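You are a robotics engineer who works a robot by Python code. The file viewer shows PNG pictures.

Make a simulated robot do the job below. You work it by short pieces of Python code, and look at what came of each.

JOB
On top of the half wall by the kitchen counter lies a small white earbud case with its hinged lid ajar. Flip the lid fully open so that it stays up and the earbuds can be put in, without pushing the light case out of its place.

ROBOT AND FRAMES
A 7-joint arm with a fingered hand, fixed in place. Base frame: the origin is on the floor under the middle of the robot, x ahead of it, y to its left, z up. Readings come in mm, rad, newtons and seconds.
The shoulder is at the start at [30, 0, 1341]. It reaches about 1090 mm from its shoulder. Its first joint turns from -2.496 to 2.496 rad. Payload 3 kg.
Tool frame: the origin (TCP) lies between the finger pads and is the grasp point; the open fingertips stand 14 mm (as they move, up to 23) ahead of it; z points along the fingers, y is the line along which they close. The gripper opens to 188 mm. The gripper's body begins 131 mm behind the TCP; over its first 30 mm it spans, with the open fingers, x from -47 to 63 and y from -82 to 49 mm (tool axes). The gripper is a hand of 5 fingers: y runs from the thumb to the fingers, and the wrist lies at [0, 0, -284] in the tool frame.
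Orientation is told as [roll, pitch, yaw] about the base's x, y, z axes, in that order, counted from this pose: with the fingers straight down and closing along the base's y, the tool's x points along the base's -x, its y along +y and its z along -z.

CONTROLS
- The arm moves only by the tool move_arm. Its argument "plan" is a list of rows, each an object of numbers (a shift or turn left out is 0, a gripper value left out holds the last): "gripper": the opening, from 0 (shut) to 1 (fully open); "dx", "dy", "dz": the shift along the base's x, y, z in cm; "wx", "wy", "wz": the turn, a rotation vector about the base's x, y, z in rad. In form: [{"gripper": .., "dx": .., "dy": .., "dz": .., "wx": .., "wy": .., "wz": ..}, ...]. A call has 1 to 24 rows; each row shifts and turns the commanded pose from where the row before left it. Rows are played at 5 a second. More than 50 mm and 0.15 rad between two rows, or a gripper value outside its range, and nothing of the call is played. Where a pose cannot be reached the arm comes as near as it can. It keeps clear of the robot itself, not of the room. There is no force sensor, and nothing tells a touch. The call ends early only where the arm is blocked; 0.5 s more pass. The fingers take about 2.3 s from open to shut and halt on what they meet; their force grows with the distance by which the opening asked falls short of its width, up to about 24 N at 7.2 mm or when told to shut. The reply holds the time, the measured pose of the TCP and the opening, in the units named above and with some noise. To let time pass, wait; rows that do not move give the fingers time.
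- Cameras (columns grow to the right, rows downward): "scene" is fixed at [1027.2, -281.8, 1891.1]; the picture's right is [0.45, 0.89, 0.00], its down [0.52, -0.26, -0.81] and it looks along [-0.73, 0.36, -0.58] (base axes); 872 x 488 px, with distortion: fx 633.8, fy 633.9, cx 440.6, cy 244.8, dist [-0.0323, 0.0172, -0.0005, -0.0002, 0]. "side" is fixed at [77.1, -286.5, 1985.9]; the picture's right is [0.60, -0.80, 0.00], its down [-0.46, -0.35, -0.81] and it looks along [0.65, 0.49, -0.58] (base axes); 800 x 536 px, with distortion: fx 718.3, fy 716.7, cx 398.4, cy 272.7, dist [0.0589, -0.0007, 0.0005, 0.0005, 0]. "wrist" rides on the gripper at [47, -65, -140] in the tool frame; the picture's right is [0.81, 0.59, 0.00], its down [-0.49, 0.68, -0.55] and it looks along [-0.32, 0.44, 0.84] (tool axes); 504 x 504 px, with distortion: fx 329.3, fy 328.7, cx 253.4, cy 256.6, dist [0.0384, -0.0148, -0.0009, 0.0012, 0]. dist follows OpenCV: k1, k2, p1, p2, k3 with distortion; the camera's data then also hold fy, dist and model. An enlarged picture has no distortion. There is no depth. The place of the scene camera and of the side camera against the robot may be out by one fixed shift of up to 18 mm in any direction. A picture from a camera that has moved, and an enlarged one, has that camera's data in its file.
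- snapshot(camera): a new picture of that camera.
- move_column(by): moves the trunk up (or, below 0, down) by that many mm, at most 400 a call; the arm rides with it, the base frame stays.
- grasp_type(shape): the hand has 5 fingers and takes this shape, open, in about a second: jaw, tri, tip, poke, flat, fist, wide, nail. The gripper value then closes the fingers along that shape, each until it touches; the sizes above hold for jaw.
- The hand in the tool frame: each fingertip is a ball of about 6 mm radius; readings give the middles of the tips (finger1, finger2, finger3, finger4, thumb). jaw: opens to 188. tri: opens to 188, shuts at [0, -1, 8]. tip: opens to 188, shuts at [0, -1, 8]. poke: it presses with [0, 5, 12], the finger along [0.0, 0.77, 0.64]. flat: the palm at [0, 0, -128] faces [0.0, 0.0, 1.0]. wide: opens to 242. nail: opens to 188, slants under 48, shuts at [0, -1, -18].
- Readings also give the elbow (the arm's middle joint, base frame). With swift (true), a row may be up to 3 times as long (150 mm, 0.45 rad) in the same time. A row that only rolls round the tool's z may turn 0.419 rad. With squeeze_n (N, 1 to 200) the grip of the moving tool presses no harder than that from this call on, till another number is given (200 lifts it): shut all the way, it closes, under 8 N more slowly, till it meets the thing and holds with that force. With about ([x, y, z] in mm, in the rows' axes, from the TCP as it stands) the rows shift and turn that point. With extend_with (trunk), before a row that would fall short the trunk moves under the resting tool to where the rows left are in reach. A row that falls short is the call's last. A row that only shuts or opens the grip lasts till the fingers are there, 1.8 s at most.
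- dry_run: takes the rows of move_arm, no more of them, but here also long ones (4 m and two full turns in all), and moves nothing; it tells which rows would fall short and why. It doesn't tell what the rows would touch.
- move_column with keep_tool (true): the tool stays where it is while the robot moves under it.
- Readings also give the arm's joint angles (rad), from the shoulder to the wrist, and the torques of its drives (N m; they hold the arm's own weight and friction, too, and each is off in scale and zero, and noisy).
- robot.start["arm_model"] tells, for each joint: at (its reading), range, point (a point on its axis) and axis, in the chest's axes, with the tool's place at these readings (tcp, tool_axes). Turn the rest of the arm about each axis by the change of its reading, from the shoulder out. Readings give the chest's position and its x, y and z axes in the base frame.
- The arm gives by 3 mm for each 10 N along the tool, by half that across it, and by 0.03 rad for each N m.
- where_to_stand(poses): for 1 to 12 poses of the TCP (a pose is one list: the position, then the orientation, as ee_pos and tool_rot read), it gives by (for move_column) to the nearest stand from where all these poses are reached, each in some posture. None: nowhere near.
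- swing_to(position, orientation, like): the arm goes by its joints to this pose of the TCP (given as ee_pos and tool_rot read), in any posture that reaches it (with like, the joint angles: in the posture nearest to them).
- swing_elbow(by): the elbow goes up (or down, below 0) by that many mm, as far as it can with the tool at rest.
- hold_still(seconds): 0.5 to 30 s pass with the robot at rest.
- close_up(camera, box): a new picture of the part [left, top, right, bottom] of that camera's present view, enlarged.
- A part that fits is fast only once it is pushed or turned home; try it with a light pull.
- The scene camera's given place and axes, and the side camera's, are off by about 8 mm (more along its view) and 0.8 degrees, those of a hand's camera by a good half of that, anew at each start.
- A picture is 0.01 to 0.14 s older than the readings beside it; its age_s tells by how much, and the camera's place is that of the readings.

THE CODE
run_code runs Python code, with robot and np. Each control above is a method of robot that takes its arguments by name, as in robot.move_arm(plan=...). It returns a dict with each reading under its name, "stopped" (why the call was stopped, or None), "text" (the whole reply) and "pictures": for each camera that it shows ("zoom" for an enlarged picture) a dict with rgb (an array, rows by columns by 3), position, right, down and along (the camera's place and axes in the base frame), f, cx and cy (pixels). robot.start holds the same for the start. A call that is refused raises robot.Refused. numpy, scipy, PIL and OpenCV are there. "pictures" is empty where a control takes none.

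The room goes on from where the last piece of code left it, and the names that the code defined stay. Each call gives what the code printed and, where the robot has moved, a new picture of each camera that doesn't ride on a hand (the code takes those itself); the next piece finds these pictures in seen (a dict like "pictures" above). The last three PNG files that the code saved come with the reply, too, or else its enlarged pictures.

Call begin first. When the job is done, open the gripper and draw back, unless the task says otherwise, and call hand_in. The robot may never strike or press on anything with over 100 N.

Request:
begin()

```text
The code runs in /workdir/runs/start0.
time: 0.0
ee_pos: [333.3, 192.6, 1569.9]
tool_rot: [0.0, 0.001, -0.001]
grip_width: 188.0
shape: jaw
fingertips: [[95.0, -30.9, 8.3], [58.5, 81.1, 8.5], [-58.4, 81.1, 8.1], [-94.7, -30.9, 8.7], [-0.2, -100.6, 8.1]]
joint angles: [-0.325, 0.061, -0.112, 0.229, 0.244, 0.677, -1.094]
joint torques: [0.16, -11.63, 1.56, -2.81, 0.01, 0.14, 0.06]
elbow: [155.3, 102.8, 1863.2]
trunk travel left (down, up): [-449.0, 41.0]
chest position: [-0.6, 0.1, 1425.4]
chest axes: [[1.0, 0.0, 0.0], [0.0, 1.0, 0.0], [0.0, 0.0, 1.0]]
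at 0 s; pictures: scene, side
```

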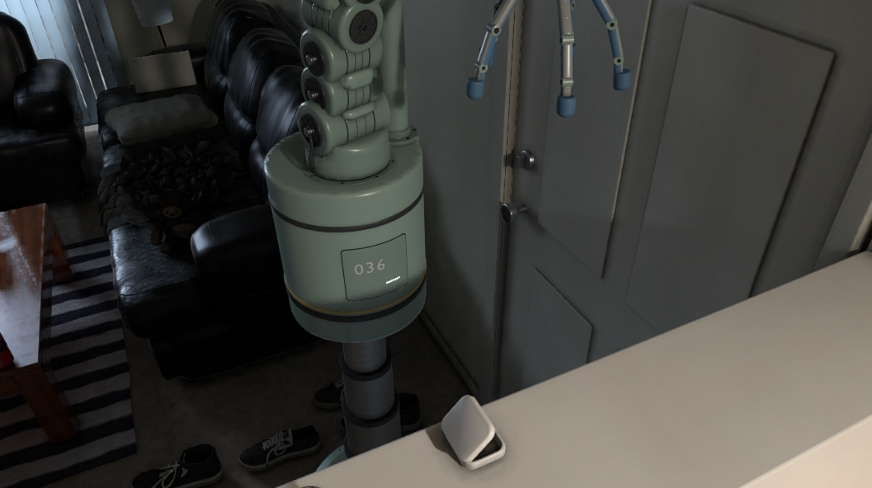

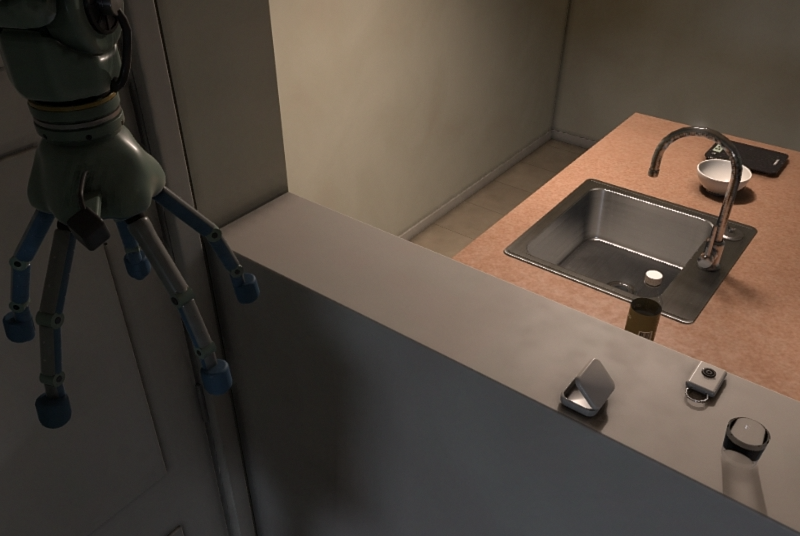

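```python
from PIL import Image
print(robot.start.keys())
print(robot.start['arm_model'])
for k,v in robot.start['pictures'].items():
    print(k,{a:b for a,b in v.items() if a!='rgb'})
a=robot.close_up(camera='scene',box=[410,380,540,480])
b=robot.close_up(camera='side',box=[530,340,650,440])
print({k:v for k,v in a['pictures']['zoom'].items() if k!='rgb'})
print({k:v for k,v in b['pictures']['zoom'].items() if k!='rgb'})
print(a['text'])
Z0=[a['pictures']['zoom'],b['pictures']['zoom']]
c=robot.snapshot(camera='wrist')
Image.fromarray(Z0[0]['rgb']).save('a.png');Image.fromarray(Z0[1]['rgb']).save('b.png');Image.fromarray(c['pictures']['wrist']['rgb']).save('c.png')
print({k:v for k,v in c['pictures']['wrist'].items() if k!='rgb'})
```

```text
dict_keys(['stopped', 'text', 'time', 'ee_pos', 'tool_rot', 'grip_width', 'shape', 'fingertips', 'joint angles', 'joint torques', 'elbow', 'trunk travel left (down, up)', 'chest position', 'chest axes', 'pictures', 'arm_model'])
{'at': [-0.32515, 0.06039, -0.11135, 0.22829, 0.24487, 0.67684, -1.0945], 'range': [[-2.46091, 2.46091], [-0.41888, 0.64577], [-0.62832, 0.62832], [-0.29671, 0.64577], [-2.86234, 2.86234], [-0.68068, 0.68068], [-3.00197, 3.00197]], 'point': [[30.0, 0.0, -85.0], [40.4, 3.5, 120.7], [58.9, 16.8, 239.5], [153.5, 100.3, 437.3], [201.8, 125.2, 464.2], [333.0, 192.9, 428.9], [333.0, 192.9, 368.9]], 'axis': [[0.0, 0.0, -1.0], [-0.9582, 2.8429, 0.0], [1.8642, 0.6284, -0.3604], [-1.397, 3.6459, -0.8694], [0.7964, 0.411, 0.4437], [-1.3756, 2.666, -0.0002], [0.0001, 0.0, -1.0]], 'slides': [False, False, False, False, False, False, False], 'tcp': [333.0, 192.9, 145.1], 'tool_axes': [[-1.0, 0.0, -0.0001], [0.0, 1.0, 0.0], [0.0001, 0.0, -1.0]]}
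scene {'position': array([1027.2, -281.8, 1891.1]), 'right': array([0.4479, 0.8941, 0.    ]), 'down': array([ 0.5209, -0.261 , -0.8128]), 'along': array([-0.7267,  0.3641, -0.5826]), 'f': 633.8, 'cx': 440.6, 'cy': 244.8, 'fy': 633.9, 'dist': array([-0.0323,  0.0172, -0.0005, -0.0002,  0.    ]), 'model': 'radial', 'age_s': 0.017}
wrist {'position': array([ 285.6,  128.9, 1711.3]), 'right': array([-8.099e-01,  5.866e-01,  6.000e-04]), 'down': array([0.4923, 0.679 , 0.5447]), 'along': array([ 0.3191,  0.4414, -0.8386]), 'f': 329.3, 'cx': 253.4, 'cy': 256.6, 'fy': 328.7, 'dist': array([ 0.0384, -0.0148, -0.0009,  0.0012,  0.    ]), 'model': 'radial', 'age_s': 0.023}
side {'position': array([  77.1, -286.5, 1985.9]), 'right': array([ 0.5991, -0.8007,  0.    ]), 'down': array([-0.4648, -0.3477, -0.8143]), 'along': array([ 0.652 ,  0.4878, -0.5805]), 'f': 718.3, 'cx': 398.4, 'cy': 272.7, 'fy': 716.7, 'dist': array([ 0.0589, -0.0007,  0.0005,  0.0005,  0.    ]), 'model': 'radial', 'age_s': 0.025}
{'position': array([1027.2, -281.8, 1891.1]), 'right': array([0.4479, 0.8941, 0.    ]), 'down': array([ 0.5209, -0.261 , -0.8128]), 'along': array([-0.7267,  0.3641, -0.5826]), 'f': 3055.6, 'cx': 269.0, 'cy': -652.9, 'age_s': 0.017}
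{'position': array([  77.1, -286.5, 1985.9]), 'right': array([ 0.5991, -0.8007,  0.    ]), 'down': array([-0.4648, -0.3477, -0.8143]), 'along': array([ 0.652 ,  0.4878, -0.5805]), 'f': 3867.1, 'cx': -624.1, 'cy': -359.9, 'age_s': 0.025}
4.82 times; it has an f, cx and cy of its own
{'position': array([ 285.6,  128.9, 1711.3]), 'right': array([-8.099e-01,  5.866e-01,  6.000e-04]), 'down': array([0.4923, 0.679 , 0.5447]), 'along': array([ 0.3191,  0.4414, -0.8386]), 'f': 329.3, 'cx': 253.4, 'cy': 256.6, 'fy': 328.7, 'dist': array([ 0.0384, -0.0148, -0.0009,  0.0012,  0.    ]), 'model': 'radial', 'age_s': 0.023}
at 0 s; pictures: a.png, b.png, c.png
```

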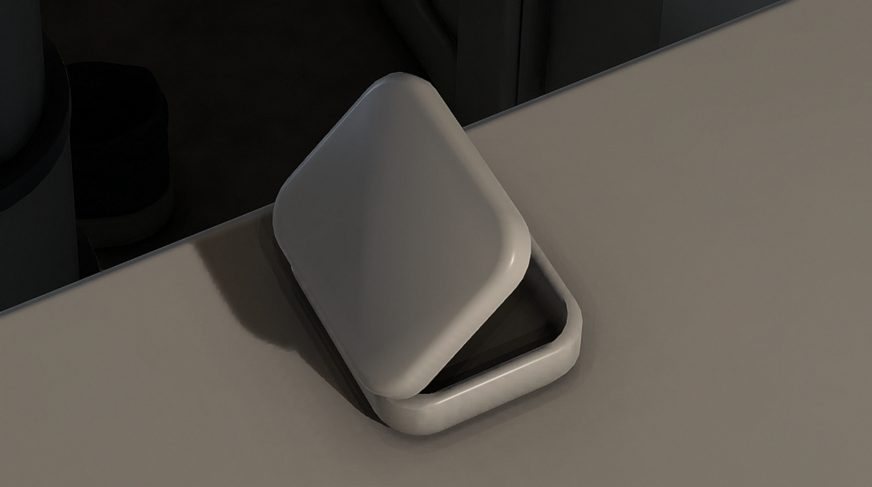

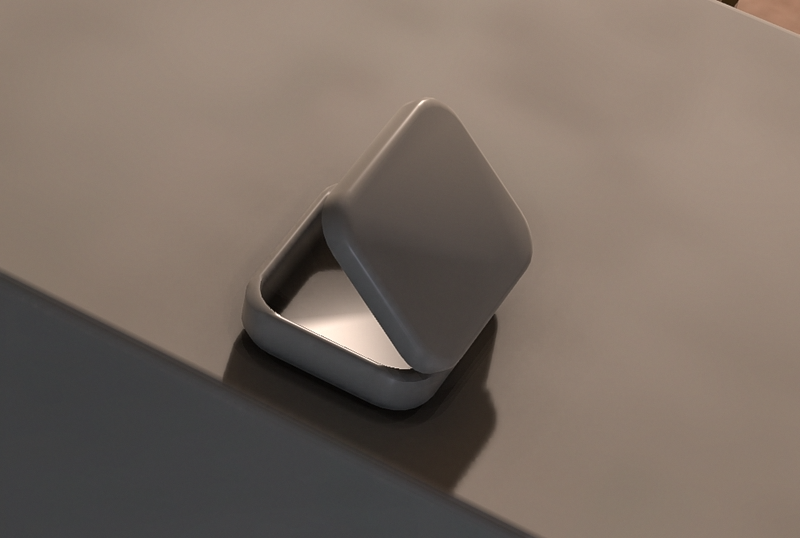

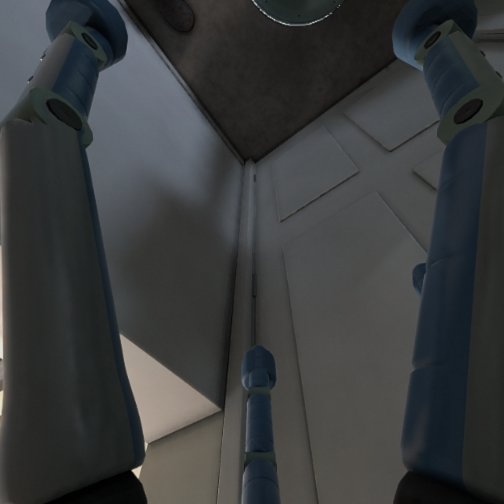

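```python
import cv2
def ray(p,uv):
    u,v=uv
    if 'dist' in p:
        K=np.array([[p['f'],0,p['cx']],[0,p.get('fy',p['f']),p['cy']],[0,0,1]])
        x,y=cv2.undistortPoints(np.array([[[u,v]]],float),K,np.array(p['dist']))[0,0]
    else:
        x=(u-p['cx'])/p['f'];y=(v-p['cy'])/p['f']
    d=x*np.array(p['right'])+y*np.array(p['down'])+np.array(p['along'])
    return np.array(p['position']),d/np.linalg.norm(d)
def proj(p,X):
    X=np.atleast_2d(X)-np.array(p['position'])
    c=np.stack([X@p['right'],X@p['down'],X@p['along']],1)
    x=c[:,0]/c[:,2];y=c[:,1]/c[:,2]
    if 'dist' in p:
        k1,k2,p1,p2,k3=p['dist'];r2=x*x+y*y
        s=1+k1*r2+k2*r2**2+k3*r2**3
        x,y=x*s+2*p1*x*y+p2*(r2+2*x*x),y*s+p1*(r2+2*y*y)+2*p2*x*y
    return np.stack([p['f']*x+p['cx'],p.get('fy',p['f'])*y+p['cy']],1)
def tri(obs):
    A=np.zeros((3,3));b=np.zeros(3);R=[ray(p,uv) for p,uv in obs]
    for o,d in R:
        M=np.eye(3)-np.outer(d,d);A+=M;b+=M@o
    X=np.linalg.solve(A,b)
    return X,[np.linalg.norm(np.cross(X-o,d)) for o,d in R]
def onz(p,uv,z):
    o,d=ray(p,uv);return o+d*(z-o[2])/d[2]
np.set_printoptions(precision=3,suppress=True,linewidth=150)
A,B=Z0
for n,u,v in [('free -x',(398,80),(333,210)),('free +x',(520,255),(428,104)),('hinge -x',(281,215),(432,362)),('hinge +x',(392,386),(526,245))]:
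    print(n,tri([(A,u),(B,v)]))
S=robot.start['pictures']
for z in (1320,1340,1360,1380):
    print(z,[onz(A,uv,z)[:2] for uv in [(0,313),(790,0)]],[onz(B,uv,z)[:2] for uv in [(0,270),(535,536)]])
    print('  ',[onz(S['scene'],uv,z)[:2] for uv in [(872,252),(730,487),(872,417)]],[onz(S['side'],uv,z)[:2] for uv in [(224,228),(288,192),(800,402)]])
```

```text
free -x (array([ 674.253,  -84.357, 1417.733]), [np.float64(8.342878750932327), np.float64(8.342878750932384)])
free +x (array([ 720.161,  -84.458, 1415.487]), [np.float64(9.567598000260432), np.float64(9.567598000260448)])
hinge -x (array([ 673.342, -110.79 , 1389.945]), [np.float64(9.226886165382746), np.float64(9.226886165382748)])
hinge +x (array([ 718.672, -111.308, 1390.093]), [np.float64(10.4641370516353), np.float64(10.464137051635365)])
1320 [array([ 618.044, -143.787]), array([620.153,  66.159])] [array([705.499,  -4.559]), array([ 703.814, -141.701])]
   [array([629.783, 660.422]), array([824.004, 148.715]), array([833.054, 361.801])] [array([750.615, 597.25 ]), array([911.001, 598.343]), array([ 902.719, -297.828])]
1340 [array([ 632.373, -148.62 ]), array([634.408,  53.973])] [array([686.625, -13.027]), array([ 684.991, -146.05 ])]
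   [array([643.7  , 627.426]), array([831.12 , 133.639]), array([839.853, 339.262])] [array([730.387, 570.707]), array([885.955, 571.767]), array([ 877.922, -297.487])]
1360 [array([ 646.702, -153.453]), array([648.663,  41.788])] [array([667.751, -21.495]), array([ 666.168, -150.399])]
   [array([657.618, 594.429]), array([838.236, 118.562]), array([846.652, 316.723])] [array([710.158, 544.164]), array([860.909, 545.191]), array([ 853.125, -297.147])]
1380 [array([ 661.03 , -158.286]), array([662.918,  29.602])] [array([648.878, -29.963]), array([ 647.345, -154.748])]
   [array([671.536, 561.432]), array([845.352, 103.485]), array([853.451, 294.184])] [array([689.929, 517.621]), array([835.864, 518.615]), array([ 828.328, -296.807])]
at 0 s; pictures: none, as the robot has not moved
```

```python
def zoom(cam,box):
    return robot.close_up(camera=cam,box=[int(round(x)) for x in box])['pictures']['zoom']
def save(p,n): Image.fromarray(p['rgb'] if isinstance(p,dict) else p).save(n)
from scipy.spatial.transform import Rotation as Rot
R0=np.diag([-1.,1,-1])
def Rof(r): return Rot.from_euler('xyz',r['tool_rot']).as_matrix()@R0
def tips(r): return np.array(r['ee_pos'])+np.array(r['fingertips'])@Rof(r).T
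T=tips(robot.start);print(T)
a=zoom('scene',[450,20,650,132]);b=zoom('side',[0,230,300,431])
for p,n in((a,'a.png'),(b,'b.png')):
    im=p['rgb'].copy();im=(255*(im/255.)**0.6).astype(np.uint8)
    for u,v in proj(p,T): cv2.circle(im,(int(u),int(v)),3,(255,0,0),-1)
    save(im,n)
```

```text
[[ 238.261  161.795 1561.695]
 [ 274.873  273.758 1561.459]
 [ 391.773  273.642 1561.742]
 [ 427.96   161.605 1561.105]
 [ 333.391   92.    1561.8  ]]
at 0 s; pictures: a.png, b.png
```

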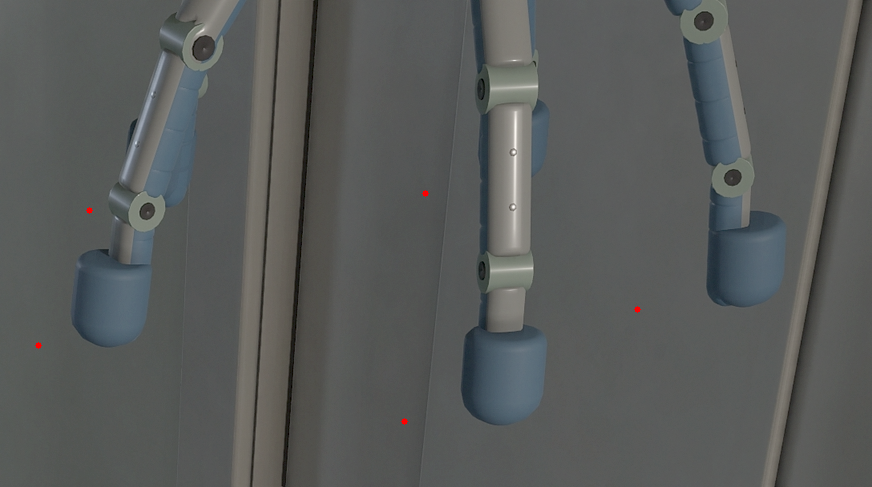

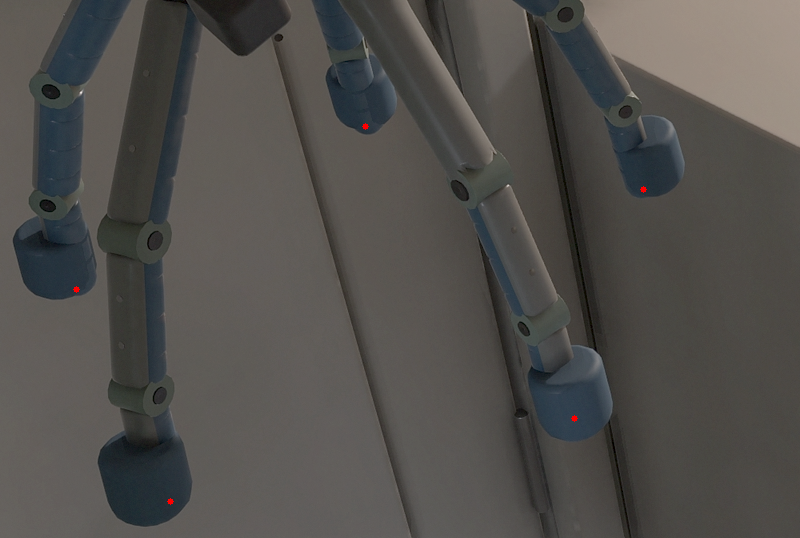

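```python
b=zoom('side',[540,280,800,536]);save(b,'b.png')
a=zoom('scene',[200,340,560,488]);save(a,'a.png')
for n,uv in [('key',(705,390)),('glass foot',(742,510)),('glass top',(746,432))]:
    print(n,onz(S['side'],uv,1372),onz(S['side'],uv,1470))
r=robot.dry_run(plan=[dict(dx=33,dy=-25,dz=0),dict(dz=-5),dict(dz=-5),dict(dz=-5),dict(dz=-4)]);print(r['text'])
```

```text
key [ 792.191 -205.301 1372.   ] [ 678.037 -218.263 1470.   ]
glass foot [ 645.467 -286.828 1372.   ] [ 554.735 -286.776 1470.   ]
glass top [ 753.42  -261.512 1372.   ] [ 645.455 -265.501 1470.   ]
would fall short: row 1, 2, 3, 4, 5 (row 1: joint 6 at its end (1 is at the shoulder); short by 348.0 mm and 0.0 rad; no clear posture reaches the last pose from here; it does with the tool turned by [0.192, -0.192, 0.0] rad about the base axes; with extend_with the robot looks for a place from which the rows are in reach)
fingertips at the last pose, as now bent (base frame): [[568.0, -88.0, 1373.0], [604.0, 24.0, 1373.0], [722.0, 24.0, 1373.0], [758.0, -88.0, 1373.0], [663.0, -157.0, 1373.0]]
at 0 s; pictures: scene, side, b.png, a.png
```

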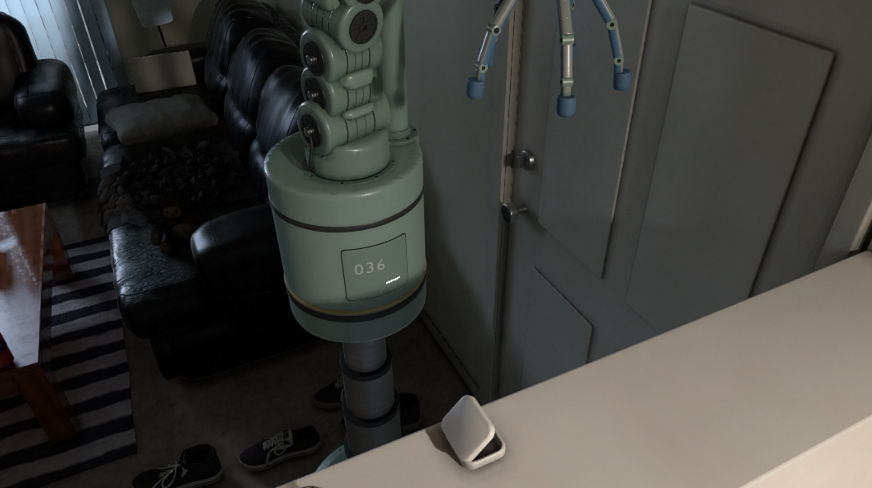

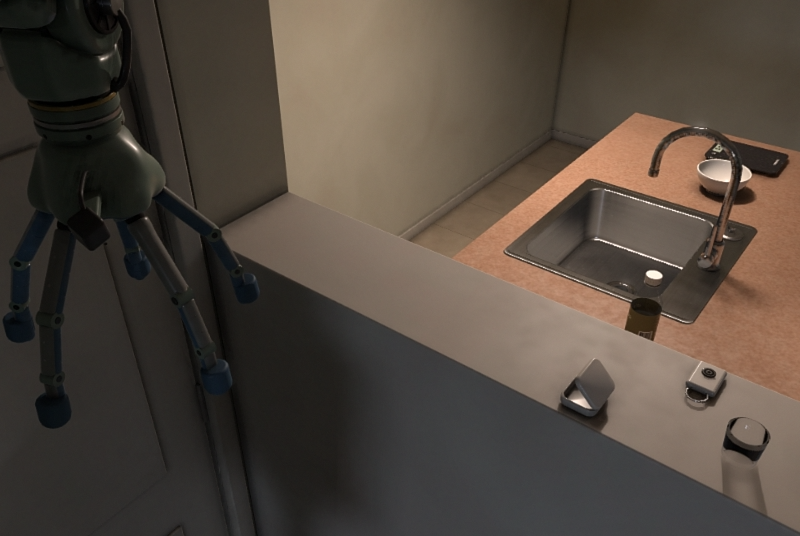

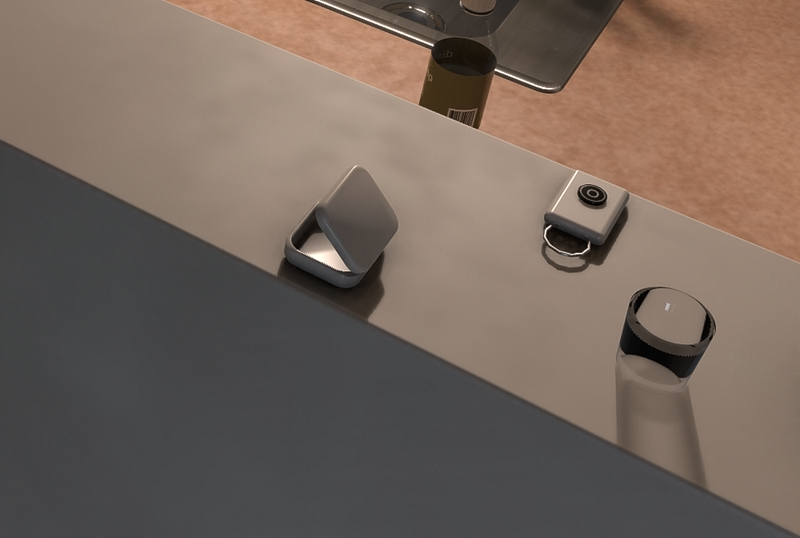

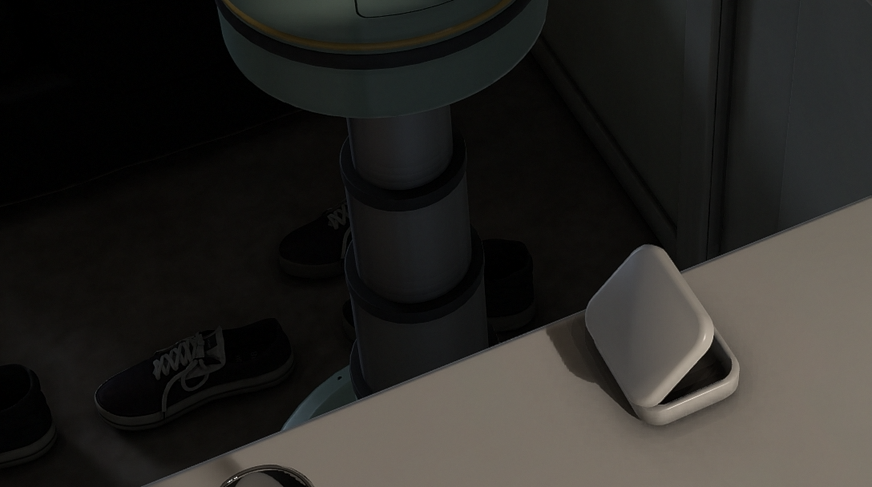

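```python
def eul(R): return Rot.from_matrix(R@R0.T).as_euler('xyz')
for pos in ([690,-70,1410],[650,-70,1480]):
  for pitch in (0,-0.2,-0.4,-0.6,-0.9,-1.2,-1.5):
    out=[]
    for roll in (0,-0.4,0.4):
        try:
            r=robot.where_to_stand(poses=[pos+[roll,pitch,0]]);out.append(r['text'][:110])
        except Exception as e: out.append(str(e))
    print(pos,pitch,out)
```

```text
[690, -70, 1410] 0 ['by: None', 'by: None', 'by: None']
[690, -70, 1410] -0.2 ['by: None', 'by: 0.0', 'by: None']
[690, -70, 1410] -0.4 ['by: 0.0', 'by: 0.0', 'by: 0.0']
[690, -70, 1410] -0.6 ['by: 0.0', 'by: 0.0', 'by: 0.0']
[690, -70, 1410] -0.9 ['by: 0.0', 'by: 0.0', 'by: 0.0']
[690, -70, 1410] -1.2 ['by: 0.0', 'by: 0.0', 'by: 0.0']
[690, -70, 1410] -1.5 ['by: 0.0', 'by: 0.0', 'by: 0.0']
[650, -70, 1480] 0 ['by: None', 'by: None', 'by: None']
[650, -70, 1480] -0.2 ['by: None', 'by: 0.0', 'by: None']
[650, -70, 1480] -0.4 ['by: 0.0', 'by: 0.0', 'by: 0.0']
[650, -70, 1480] -0.6 ['by: 0.0', 'by: 0.0', 'by: 0.0']
[650, -70, 1480] -0.9 ['by: 0.0', 'by: 0.0', 'by: 0.0']
[650, -70, 1480] -1.2 ['by: 0.0', 'by: 0.0', 'by: 0.0']
[650, -70, 1480] -1.5 ['by: -100.0', 'by: 0.0', 'by: 0.0']
at 0 s; pictures: scene, side
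```

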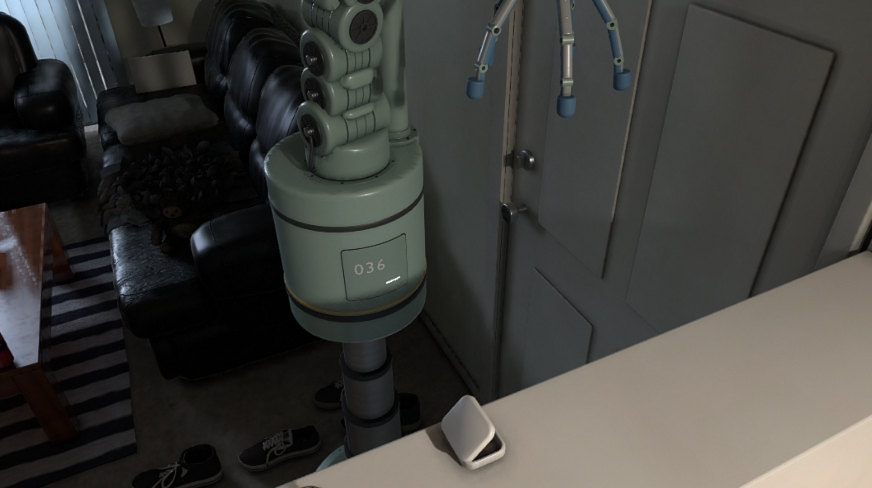

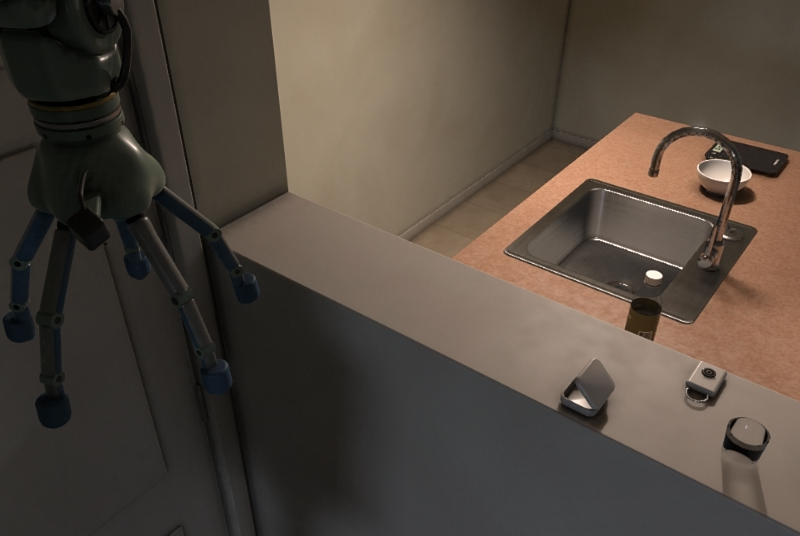

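```python
def gam(im,g=0.6): return (255*(im/255.)**g).astype(np.uint8)
r=robot.grasp_type(shape='poke');print(r['text'])
T=tips(r)
a=zoom('scene',[420,0,680,146]);b=zoom('side',[0,130,400,398])
for p,n in((a,'a.png'),(b,'b.png')):
    im=gam(p['rgb'])
    for u,v in proj(p,T): cv2.circle(im,(int(u),int(v)),3,(255,0,0),-1)
    save(im,n)
c=robot.snapshot(camera='wrist')['pictures']['wrist'];im=gam(c['rgb'])
for u,v in proj(c,T): cv2.circle(im,(int(u),int(v)),3,(255,0,0),-1)
save(im,'c.png')
```

```text
time: 1.6
ee_pos: [333.3, 192.6, 1569.9]
tool_rot: [0.0, 0.001, -0.001]
grip_width: 0.0
shape: poke
fingertips: [[13.8, -5.2, -48.9], [9.8, 11.5, -47.8], [-8.9, 12.1, -48.0], [-14.3, -4.7, -49.0], [-0.6, 3.8, 7.1]]
joint angles: [-0.325, 0.061, -0.112, 0.229, 0.244, 0.677, -1.094]
joint torques: [0.1, -11.53, 1.43, -2.72, -0.01, 0.11, 0.03]
elbow: [155.3, 102.8, 1863.2]
trunk travel left (down, up): [-449.0, 41.0]
chest position: [-0.6, 0.1, 1425.4]
chest axes: [[1.0, 0.0, 0.0], [0.0, 1.0, 0.0], [0.0, 0.0, 1.0]]
at 2 s; pictures: scene, side, a.png, b.png, c.png
```

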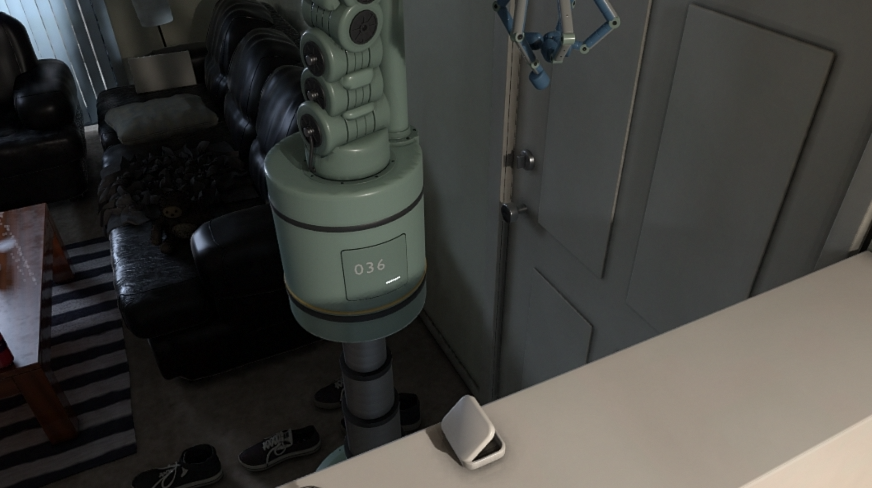

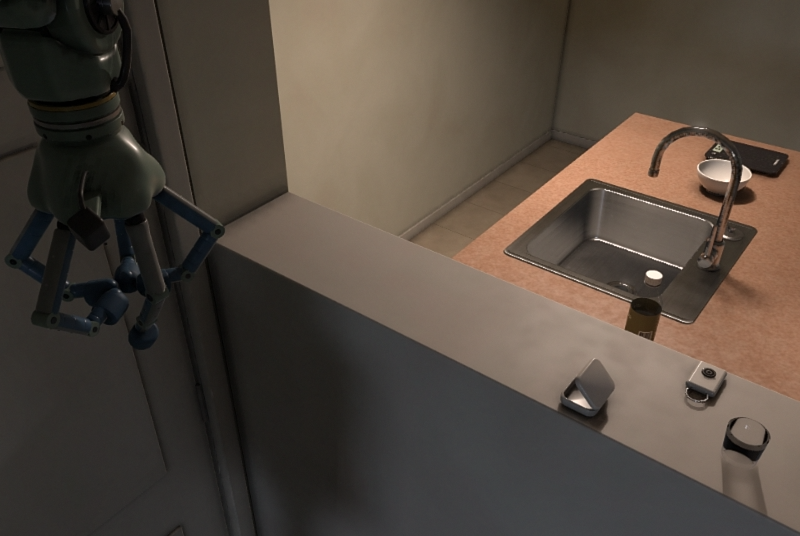

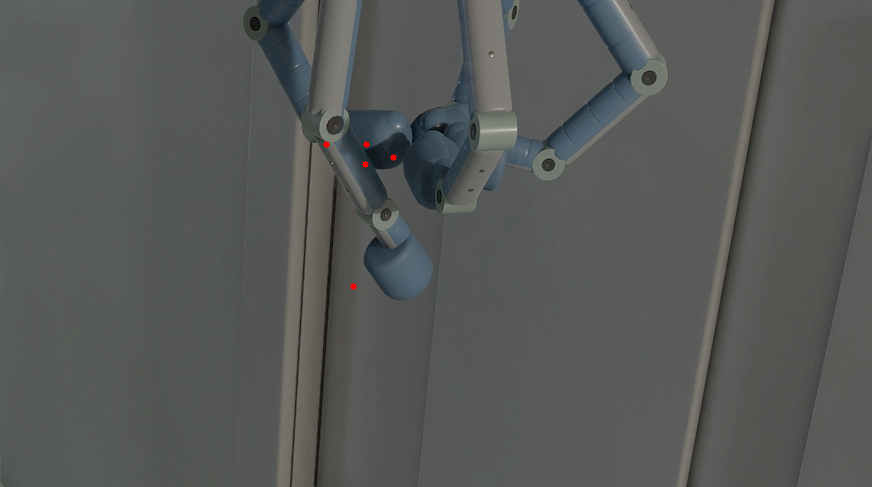

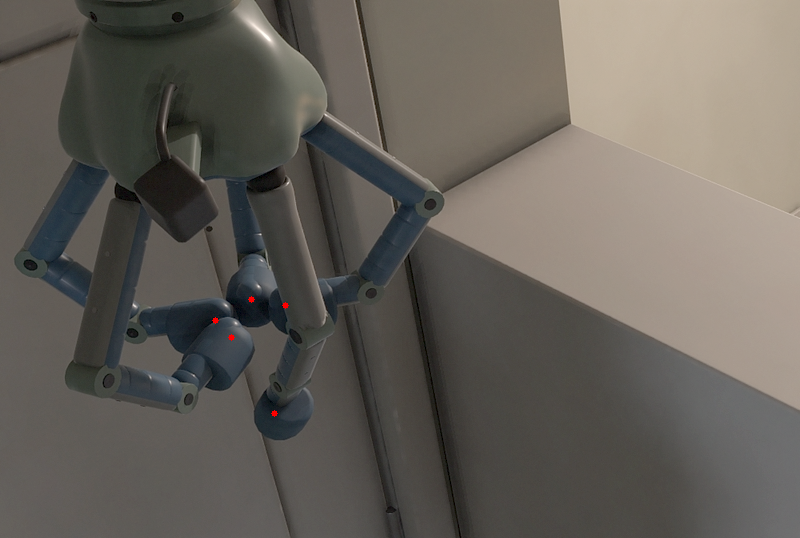

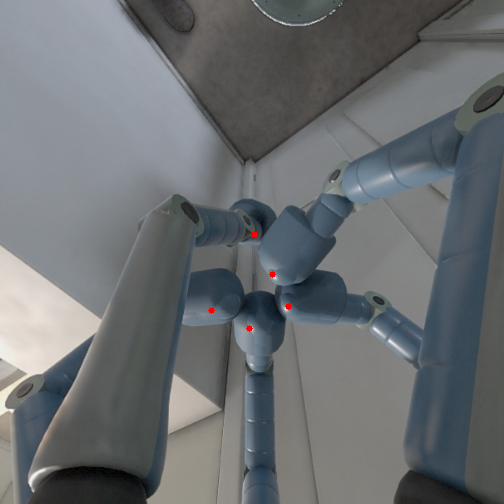

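```python
cur=r
cmdP=np.array(r['ee_pos']);cmdR=Rof(r)
def rows_to(P0,Ra,P1,Rb,step=30,astep=0.12):
    w=Rot.from_matrix(Rb@Ra.T).as_rotvec();d=np.array(P1,float)-P0
    n=max(1,int(np.ceil(max(np.linalg.norm(d)/step,np.linalg.norm(w)/astep))))
    return [dict(dx=d[0]/n/10,dy=d[1]/n/10,dz=d[2]/n/10,wx=w[0]/n,wy=w[1]/n,wz=w[2]/n) for _ in range(n)]
def RR(yaw,pitch=0,roll=0):
    return Rot.from_euler('x',roll).as_matrix()@Rot.from_euler('y',pitch).as_matrix()@Rot.from_euler('z',yaw).as_matrix()@R0
def dry(wps):
    P,R=cmdP,cmdR;pl=[]
    for p,q in wps:
        pl+=rows_to(P,R,p,q,1e4,10);P,R=np.array(p,float),q
    t=robot.dry_run(plan=[{k:float(v) for k,v in x.items()} for x in pl])['text'];print(t);return t
W=[([400,150,1570],RR(-np.pi/2,-0.2)),([520,60,1560],RR(-np.pi*0.9,-0.5)),([640,-20,1520],RR(-np.pi,-0.55))]
dry(W+[([695,-65,1405],RR(-np.pi,-0.55)),([695,-130,1425],RR(-np.pi,-0.55))])
```

```text
every row is in reach
fingertips at the last pose, as now bent (base frame): [[681.0, -125.0, 1475.0], [677.0, -142.0, 1472.0], [662.0, -142.0, 1462.0], [657.0, -125.0, 1460.0], [699.0, -134.0, 1419.0]]
at 2 s; pictures: scene, side
```

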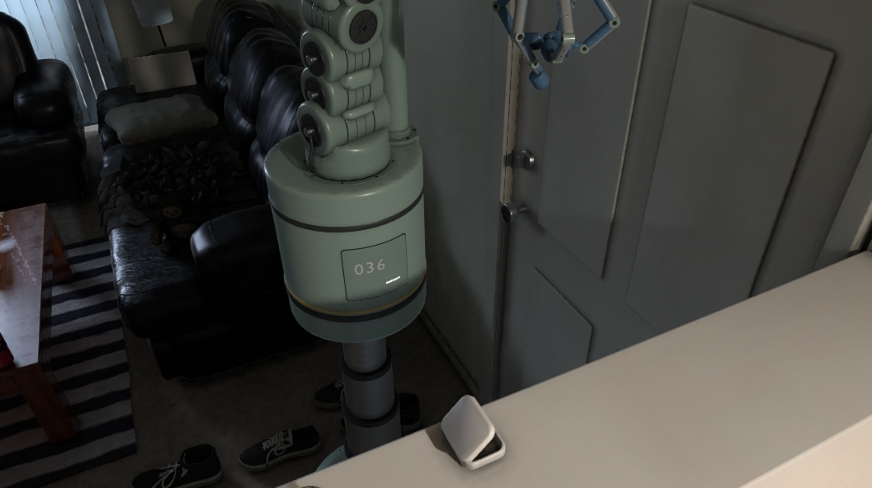

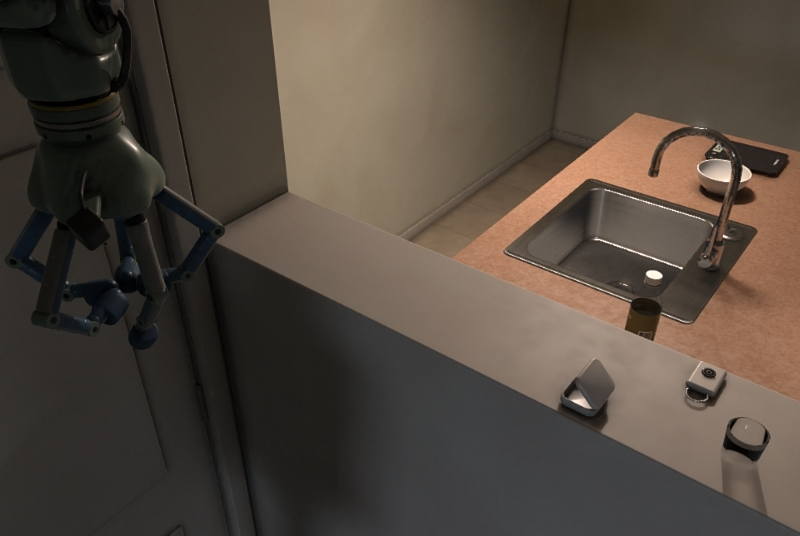

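```python
def go(p,q=None,step=30,astep=0.12,**kw):
    global cmdP,cmdR,cur
    if q is None:q=cmdR
    pl=[{k:float(v) for k,v in x.items()} for x in rows_to(cmdP,cmdR,p,q,step,astep)]
    for i in range(0,len(pl),24):
        cur=robot.move_arm(plan=pl[i:i+24],**kw)
        if cur['stopped']:
            print('STOPPED',cur['text']);cmdP=np.array(cur['ee_pos']);cmdR=Rof(cur);raise RuntimeError('stopped')
    cmdP=np.array(p,float);cmdR=q
    e=np.array(cur['ee_pos'])-cmdP;ew=Rot.from_matrix(Rof(cur)@cmdR.T).as_rotvec()
    print('at',cur['ee_pos'],'err',e,ew)
    if np.linalg.norm(e)>6: print(cur['text']);raise RuntimeError('off')
    return cur
for p,q in W: go(p,q)
print(cur['text'])
c=robot.snapshot(camera='wrist')['pictures']['wrist'];save(gam(c['rgb']),'c.png')
```

```text
at [401.1, 150.9, 1570.7] err [1.1 0.9 0.7] [ 0.001 -0.    -0.001]
at [519.7, 60.3, 1560.7] err [-0.3  0.3  0.7] [-0.     0.006 -0.004]
at [639.9, -18.9, 1520.3] err [-0.1  1.1  0.3] [-0.     0.006  0.004]
time: 9.1
ee_pos: [639.9, -18.9, 1520.3]
tool_rot: [0.0, 0.544, -3.138]
grip_width: 0.0
shape: poke
fingertips: [[14.7, -5.1, -50.8], [8.8, 13.3, -51.4], [-9.4, 12.2, -50.6], [-14.8, -4.4, -50.9], [-0.3, 0.1, 7.9]]
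joint angles: [0.41, 0.124, -0.23, 0.258, 0.534, 0.384, 1.37]
joint torques: [-0.17, -13.7, 3.88, -5.45, 0.2, 0.13, 0.08]
elbow: [273.0, 12.9, 1802.4]
joints allow a turn about the tool's z of: [1.571, -4.538]
trunk travel left (down, up): [-449.0, 41.0]
chest position: [-0.7, -0.0, 1425.4]
chest axes: [[1.0, 0.0, 0.0001], [0.0, 1.0, 0.0001], [-0.0001, -0.0001, 1.0]]
at 9 s; pictures: scene, side, c.png
```

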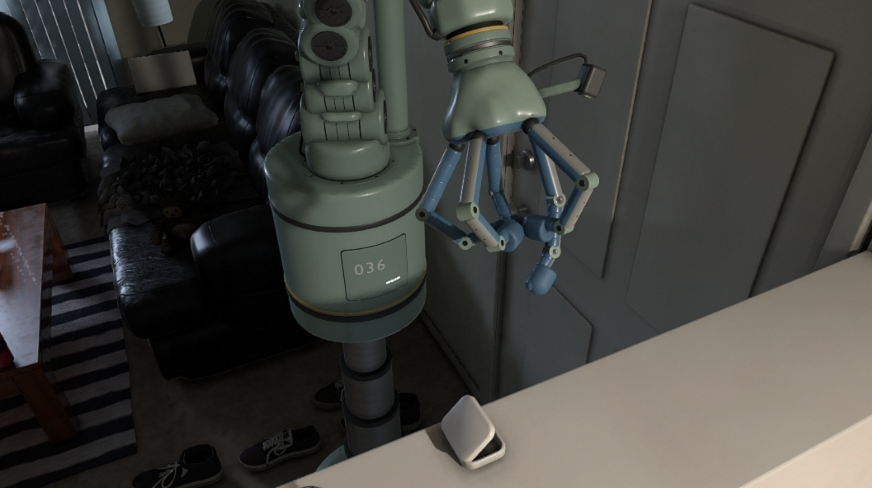

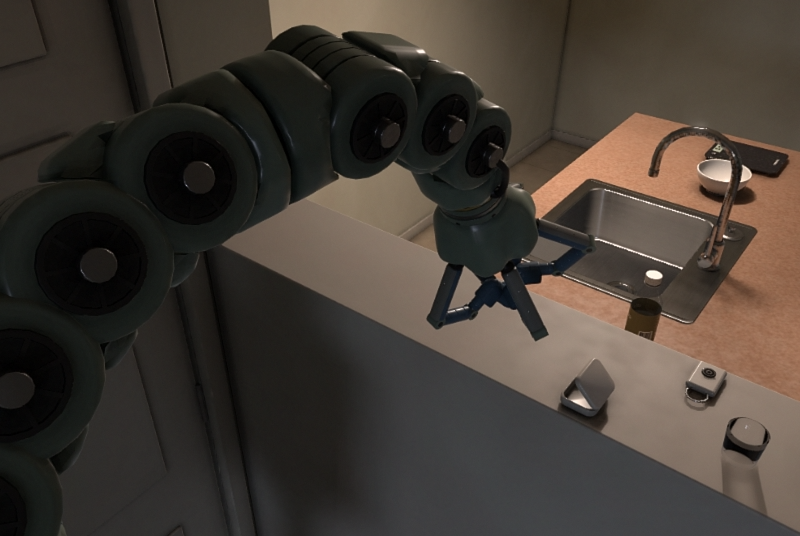

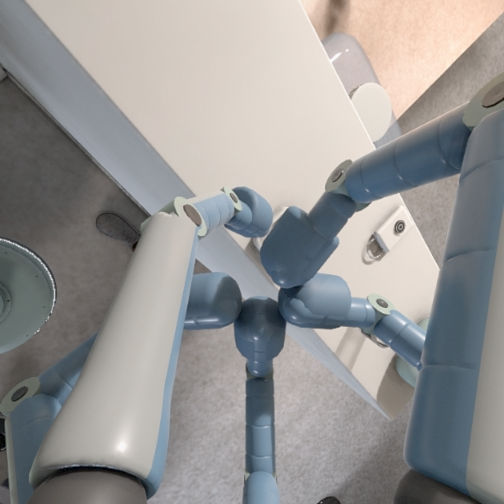

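```python
cur=robot.grasp_type(shape='jaw');print(cur['text'])
CASE=np.array([695,-92,1392.])
def wz(X=CASE,h=55):
    c=robot.snapshot(camera='wrist')['pictures']['wrist']
    u,v=proj(c,X)[0];u=np.clip(u,h,504-h);v=np.clip(v,h,504-h)
    return c,zoom('wrist',[u-h,v-h,u+h,v+h])
c,z=wz();save(c,'c.png');save(z,'z.png');WV=[z];WF=[c]
```

```text
time: 10.0
ee_pos: [639.6, -18.6, 1521.2]
tool_rot: [0.002, 0.548, -3.136]
grip_width: 177.3
shape: jaw
fingertips: [[94.8, -31.1, 8.4], [57.8, 79.7, 8.0], [-57.7, 80.1, 7.9], [-94.5, -31.3, 7.8], [0.4, -99.9, 8.6]]
joint angles: [0.407, 0.122, -0.23, 0.264, 0.536, 0.38, 1.365]
joint torques: [0.15, -15.33, 3.68, -3.06, 0.17, -0.48, 0.07]
elbow: [273.2, 16.8, 1803.7]
trunk travel left (down, up): [-449.0, 41.0]
chest position: [-0.7, 0.1, 1425.4]
chest axes: [[1.0, 0.0, 0.0], [0.0, 1.0, 0.0], [0.0, 0.0, 1.0]]
at 10 s; pictures: scene, side, c.png, z.png
```

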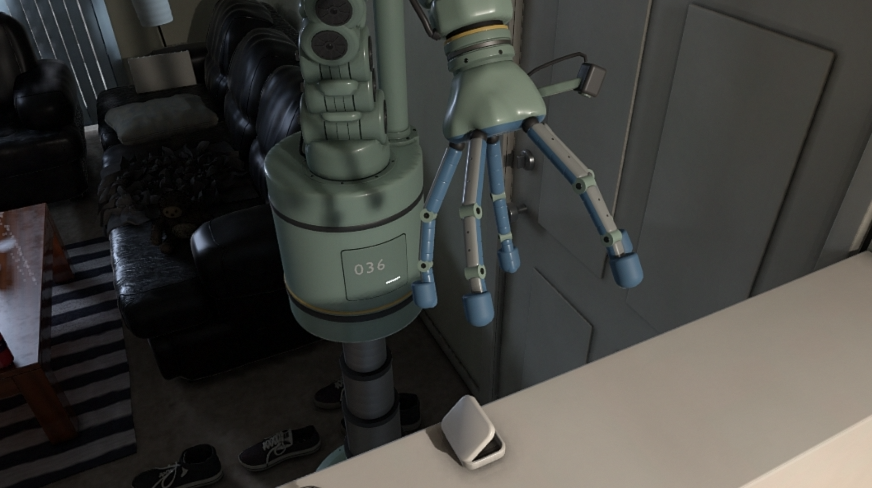

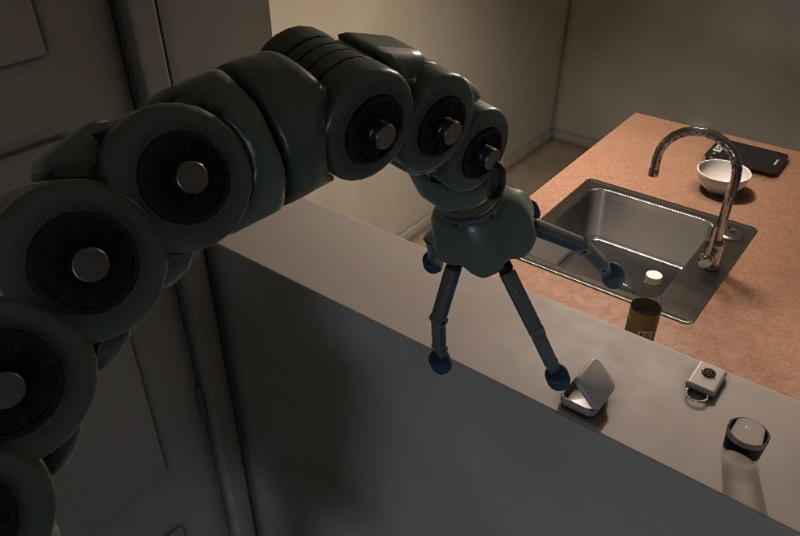

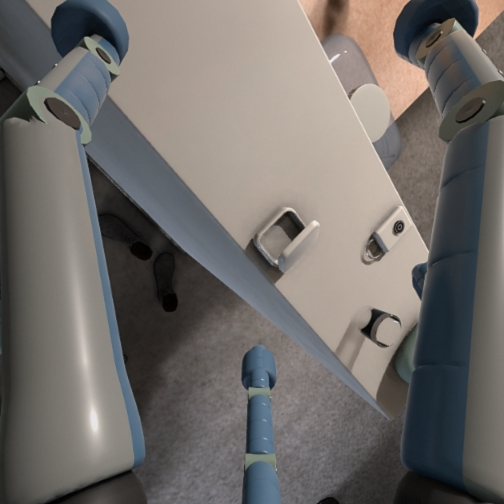

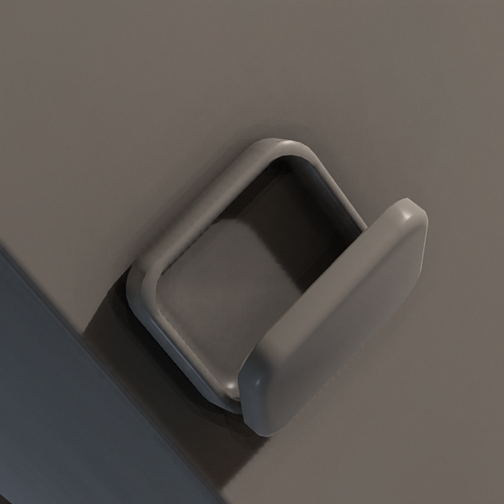

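```python
def show_tips(p,q):
    t=np.array(p)+np.array(cur['fingertips'])@q.T;print(t.round(0).tolist())
V2=([660,10,1480],RR(-np.pi,-0.55,-0.4))
V3=([590,-110,1500],RR(-np.pi*0.75,-0.9,0))
V4=([730,-70,1520],RR(-np.pi,-0.5,0))
for v in (V2,V3,V4): show_tips(*v)
dry([V2,([620,-20,1520],RR(-np.pi,-0.55)),V3,([640,-60,1530],RR(-np.pi,-0.55)),V4])
go(*V2);robot.hold_still(seconds=0.5)
c,z=wz(h=60);save(c,'c.png');save(z,'z.png');WV.append(z);WF.append(c)
```

```text
[[745.0, 55.0, 1507.0], [713.0, -54.0, 1533.0], [615.0, -78.0, 1477.0], [584.0, 17.0, 1416.0], [665.0, 99.0, 1435.0]]
[[625.0, -21.0, 1530.0], [657.0, -125.0, 1571.0], [606.0, -207.0, 1507.0], [541.0, -155.0, 1425.0], [553.0, -39.0, 1440.0]]
[[817.0, -39.0, 1558.0], [785.0, -150.0, 1541.0], [683.0, -150.0, 1485.0], [651.0, -39.0, 1468.0], [734.0, 30.0, 1513.0]]
every row is in reach
fingertips at the last pose, as now bent (base frame): [[817.0, -38.0, 1560.0], [784.0, -149.0, 1543.0], [683.0, -149.0, 1487.0], [650.0, -38.0, 1469.0], [734.0, 32.0, 1514.0]]
at [659.3, 12.7, 1480.5] err [-0.7  2.7  0.5] [ 0.002 -0.001 -0.003]
at 12 s; pictures: scene, side, c.png, z.png
```

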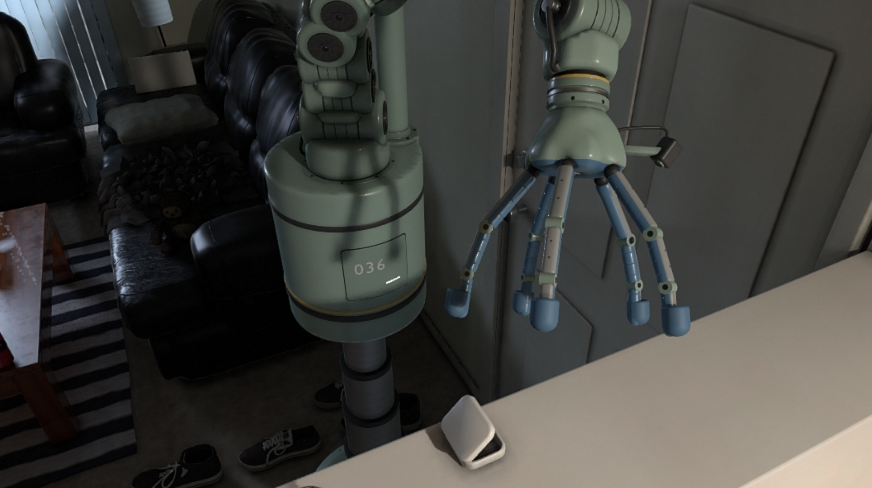

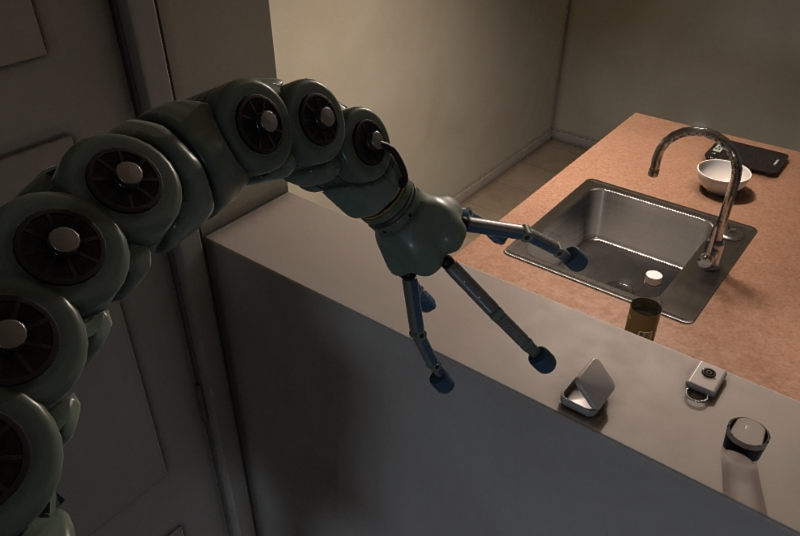

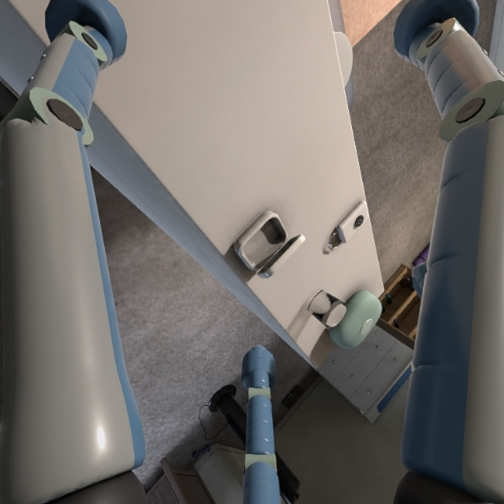

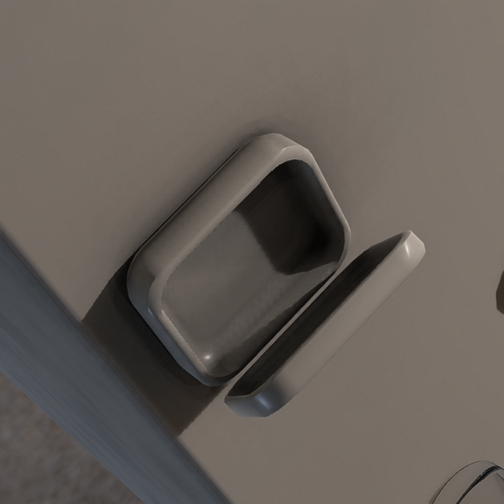

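```python
go([620,-20,1520],RR(-np.pi,-0.55))
go(*V3);robot.hold_still(seconds=0.5)
c,z=wz(h=60);save(c,'c.png');save(z,'z3.png');WV.append(z);WF.append(c)
go([640,-60,1535],RR(-np.pi,-0.55))
go(*V4);robot.hold_still(seconds=0.5)
c,z=wz(h=60);save(z,'z4.png');WV.append(z);WF.append(c)
```

```text
at [619.6, -20.6, 1520.8] err [-0.4 -0.6  0.8] [-0.006  0.003 -0.004]
at [589.2, -109.2, 1501.1] err [-0.8  0.8  1.1] [-0.004 -0.002  0.003]
at [639.1, -60.1, 1534.6] err [-0.9 -0.1 -0.4] [-0.003  0.006 -0.007]
at [729.6, -70.2, 1520.5] err [-0.4 -0.2  0.5] [-0.003 -0.     0.004]
at 21 s; pictures: scene, side, c.png, z3.png, z4.png
```

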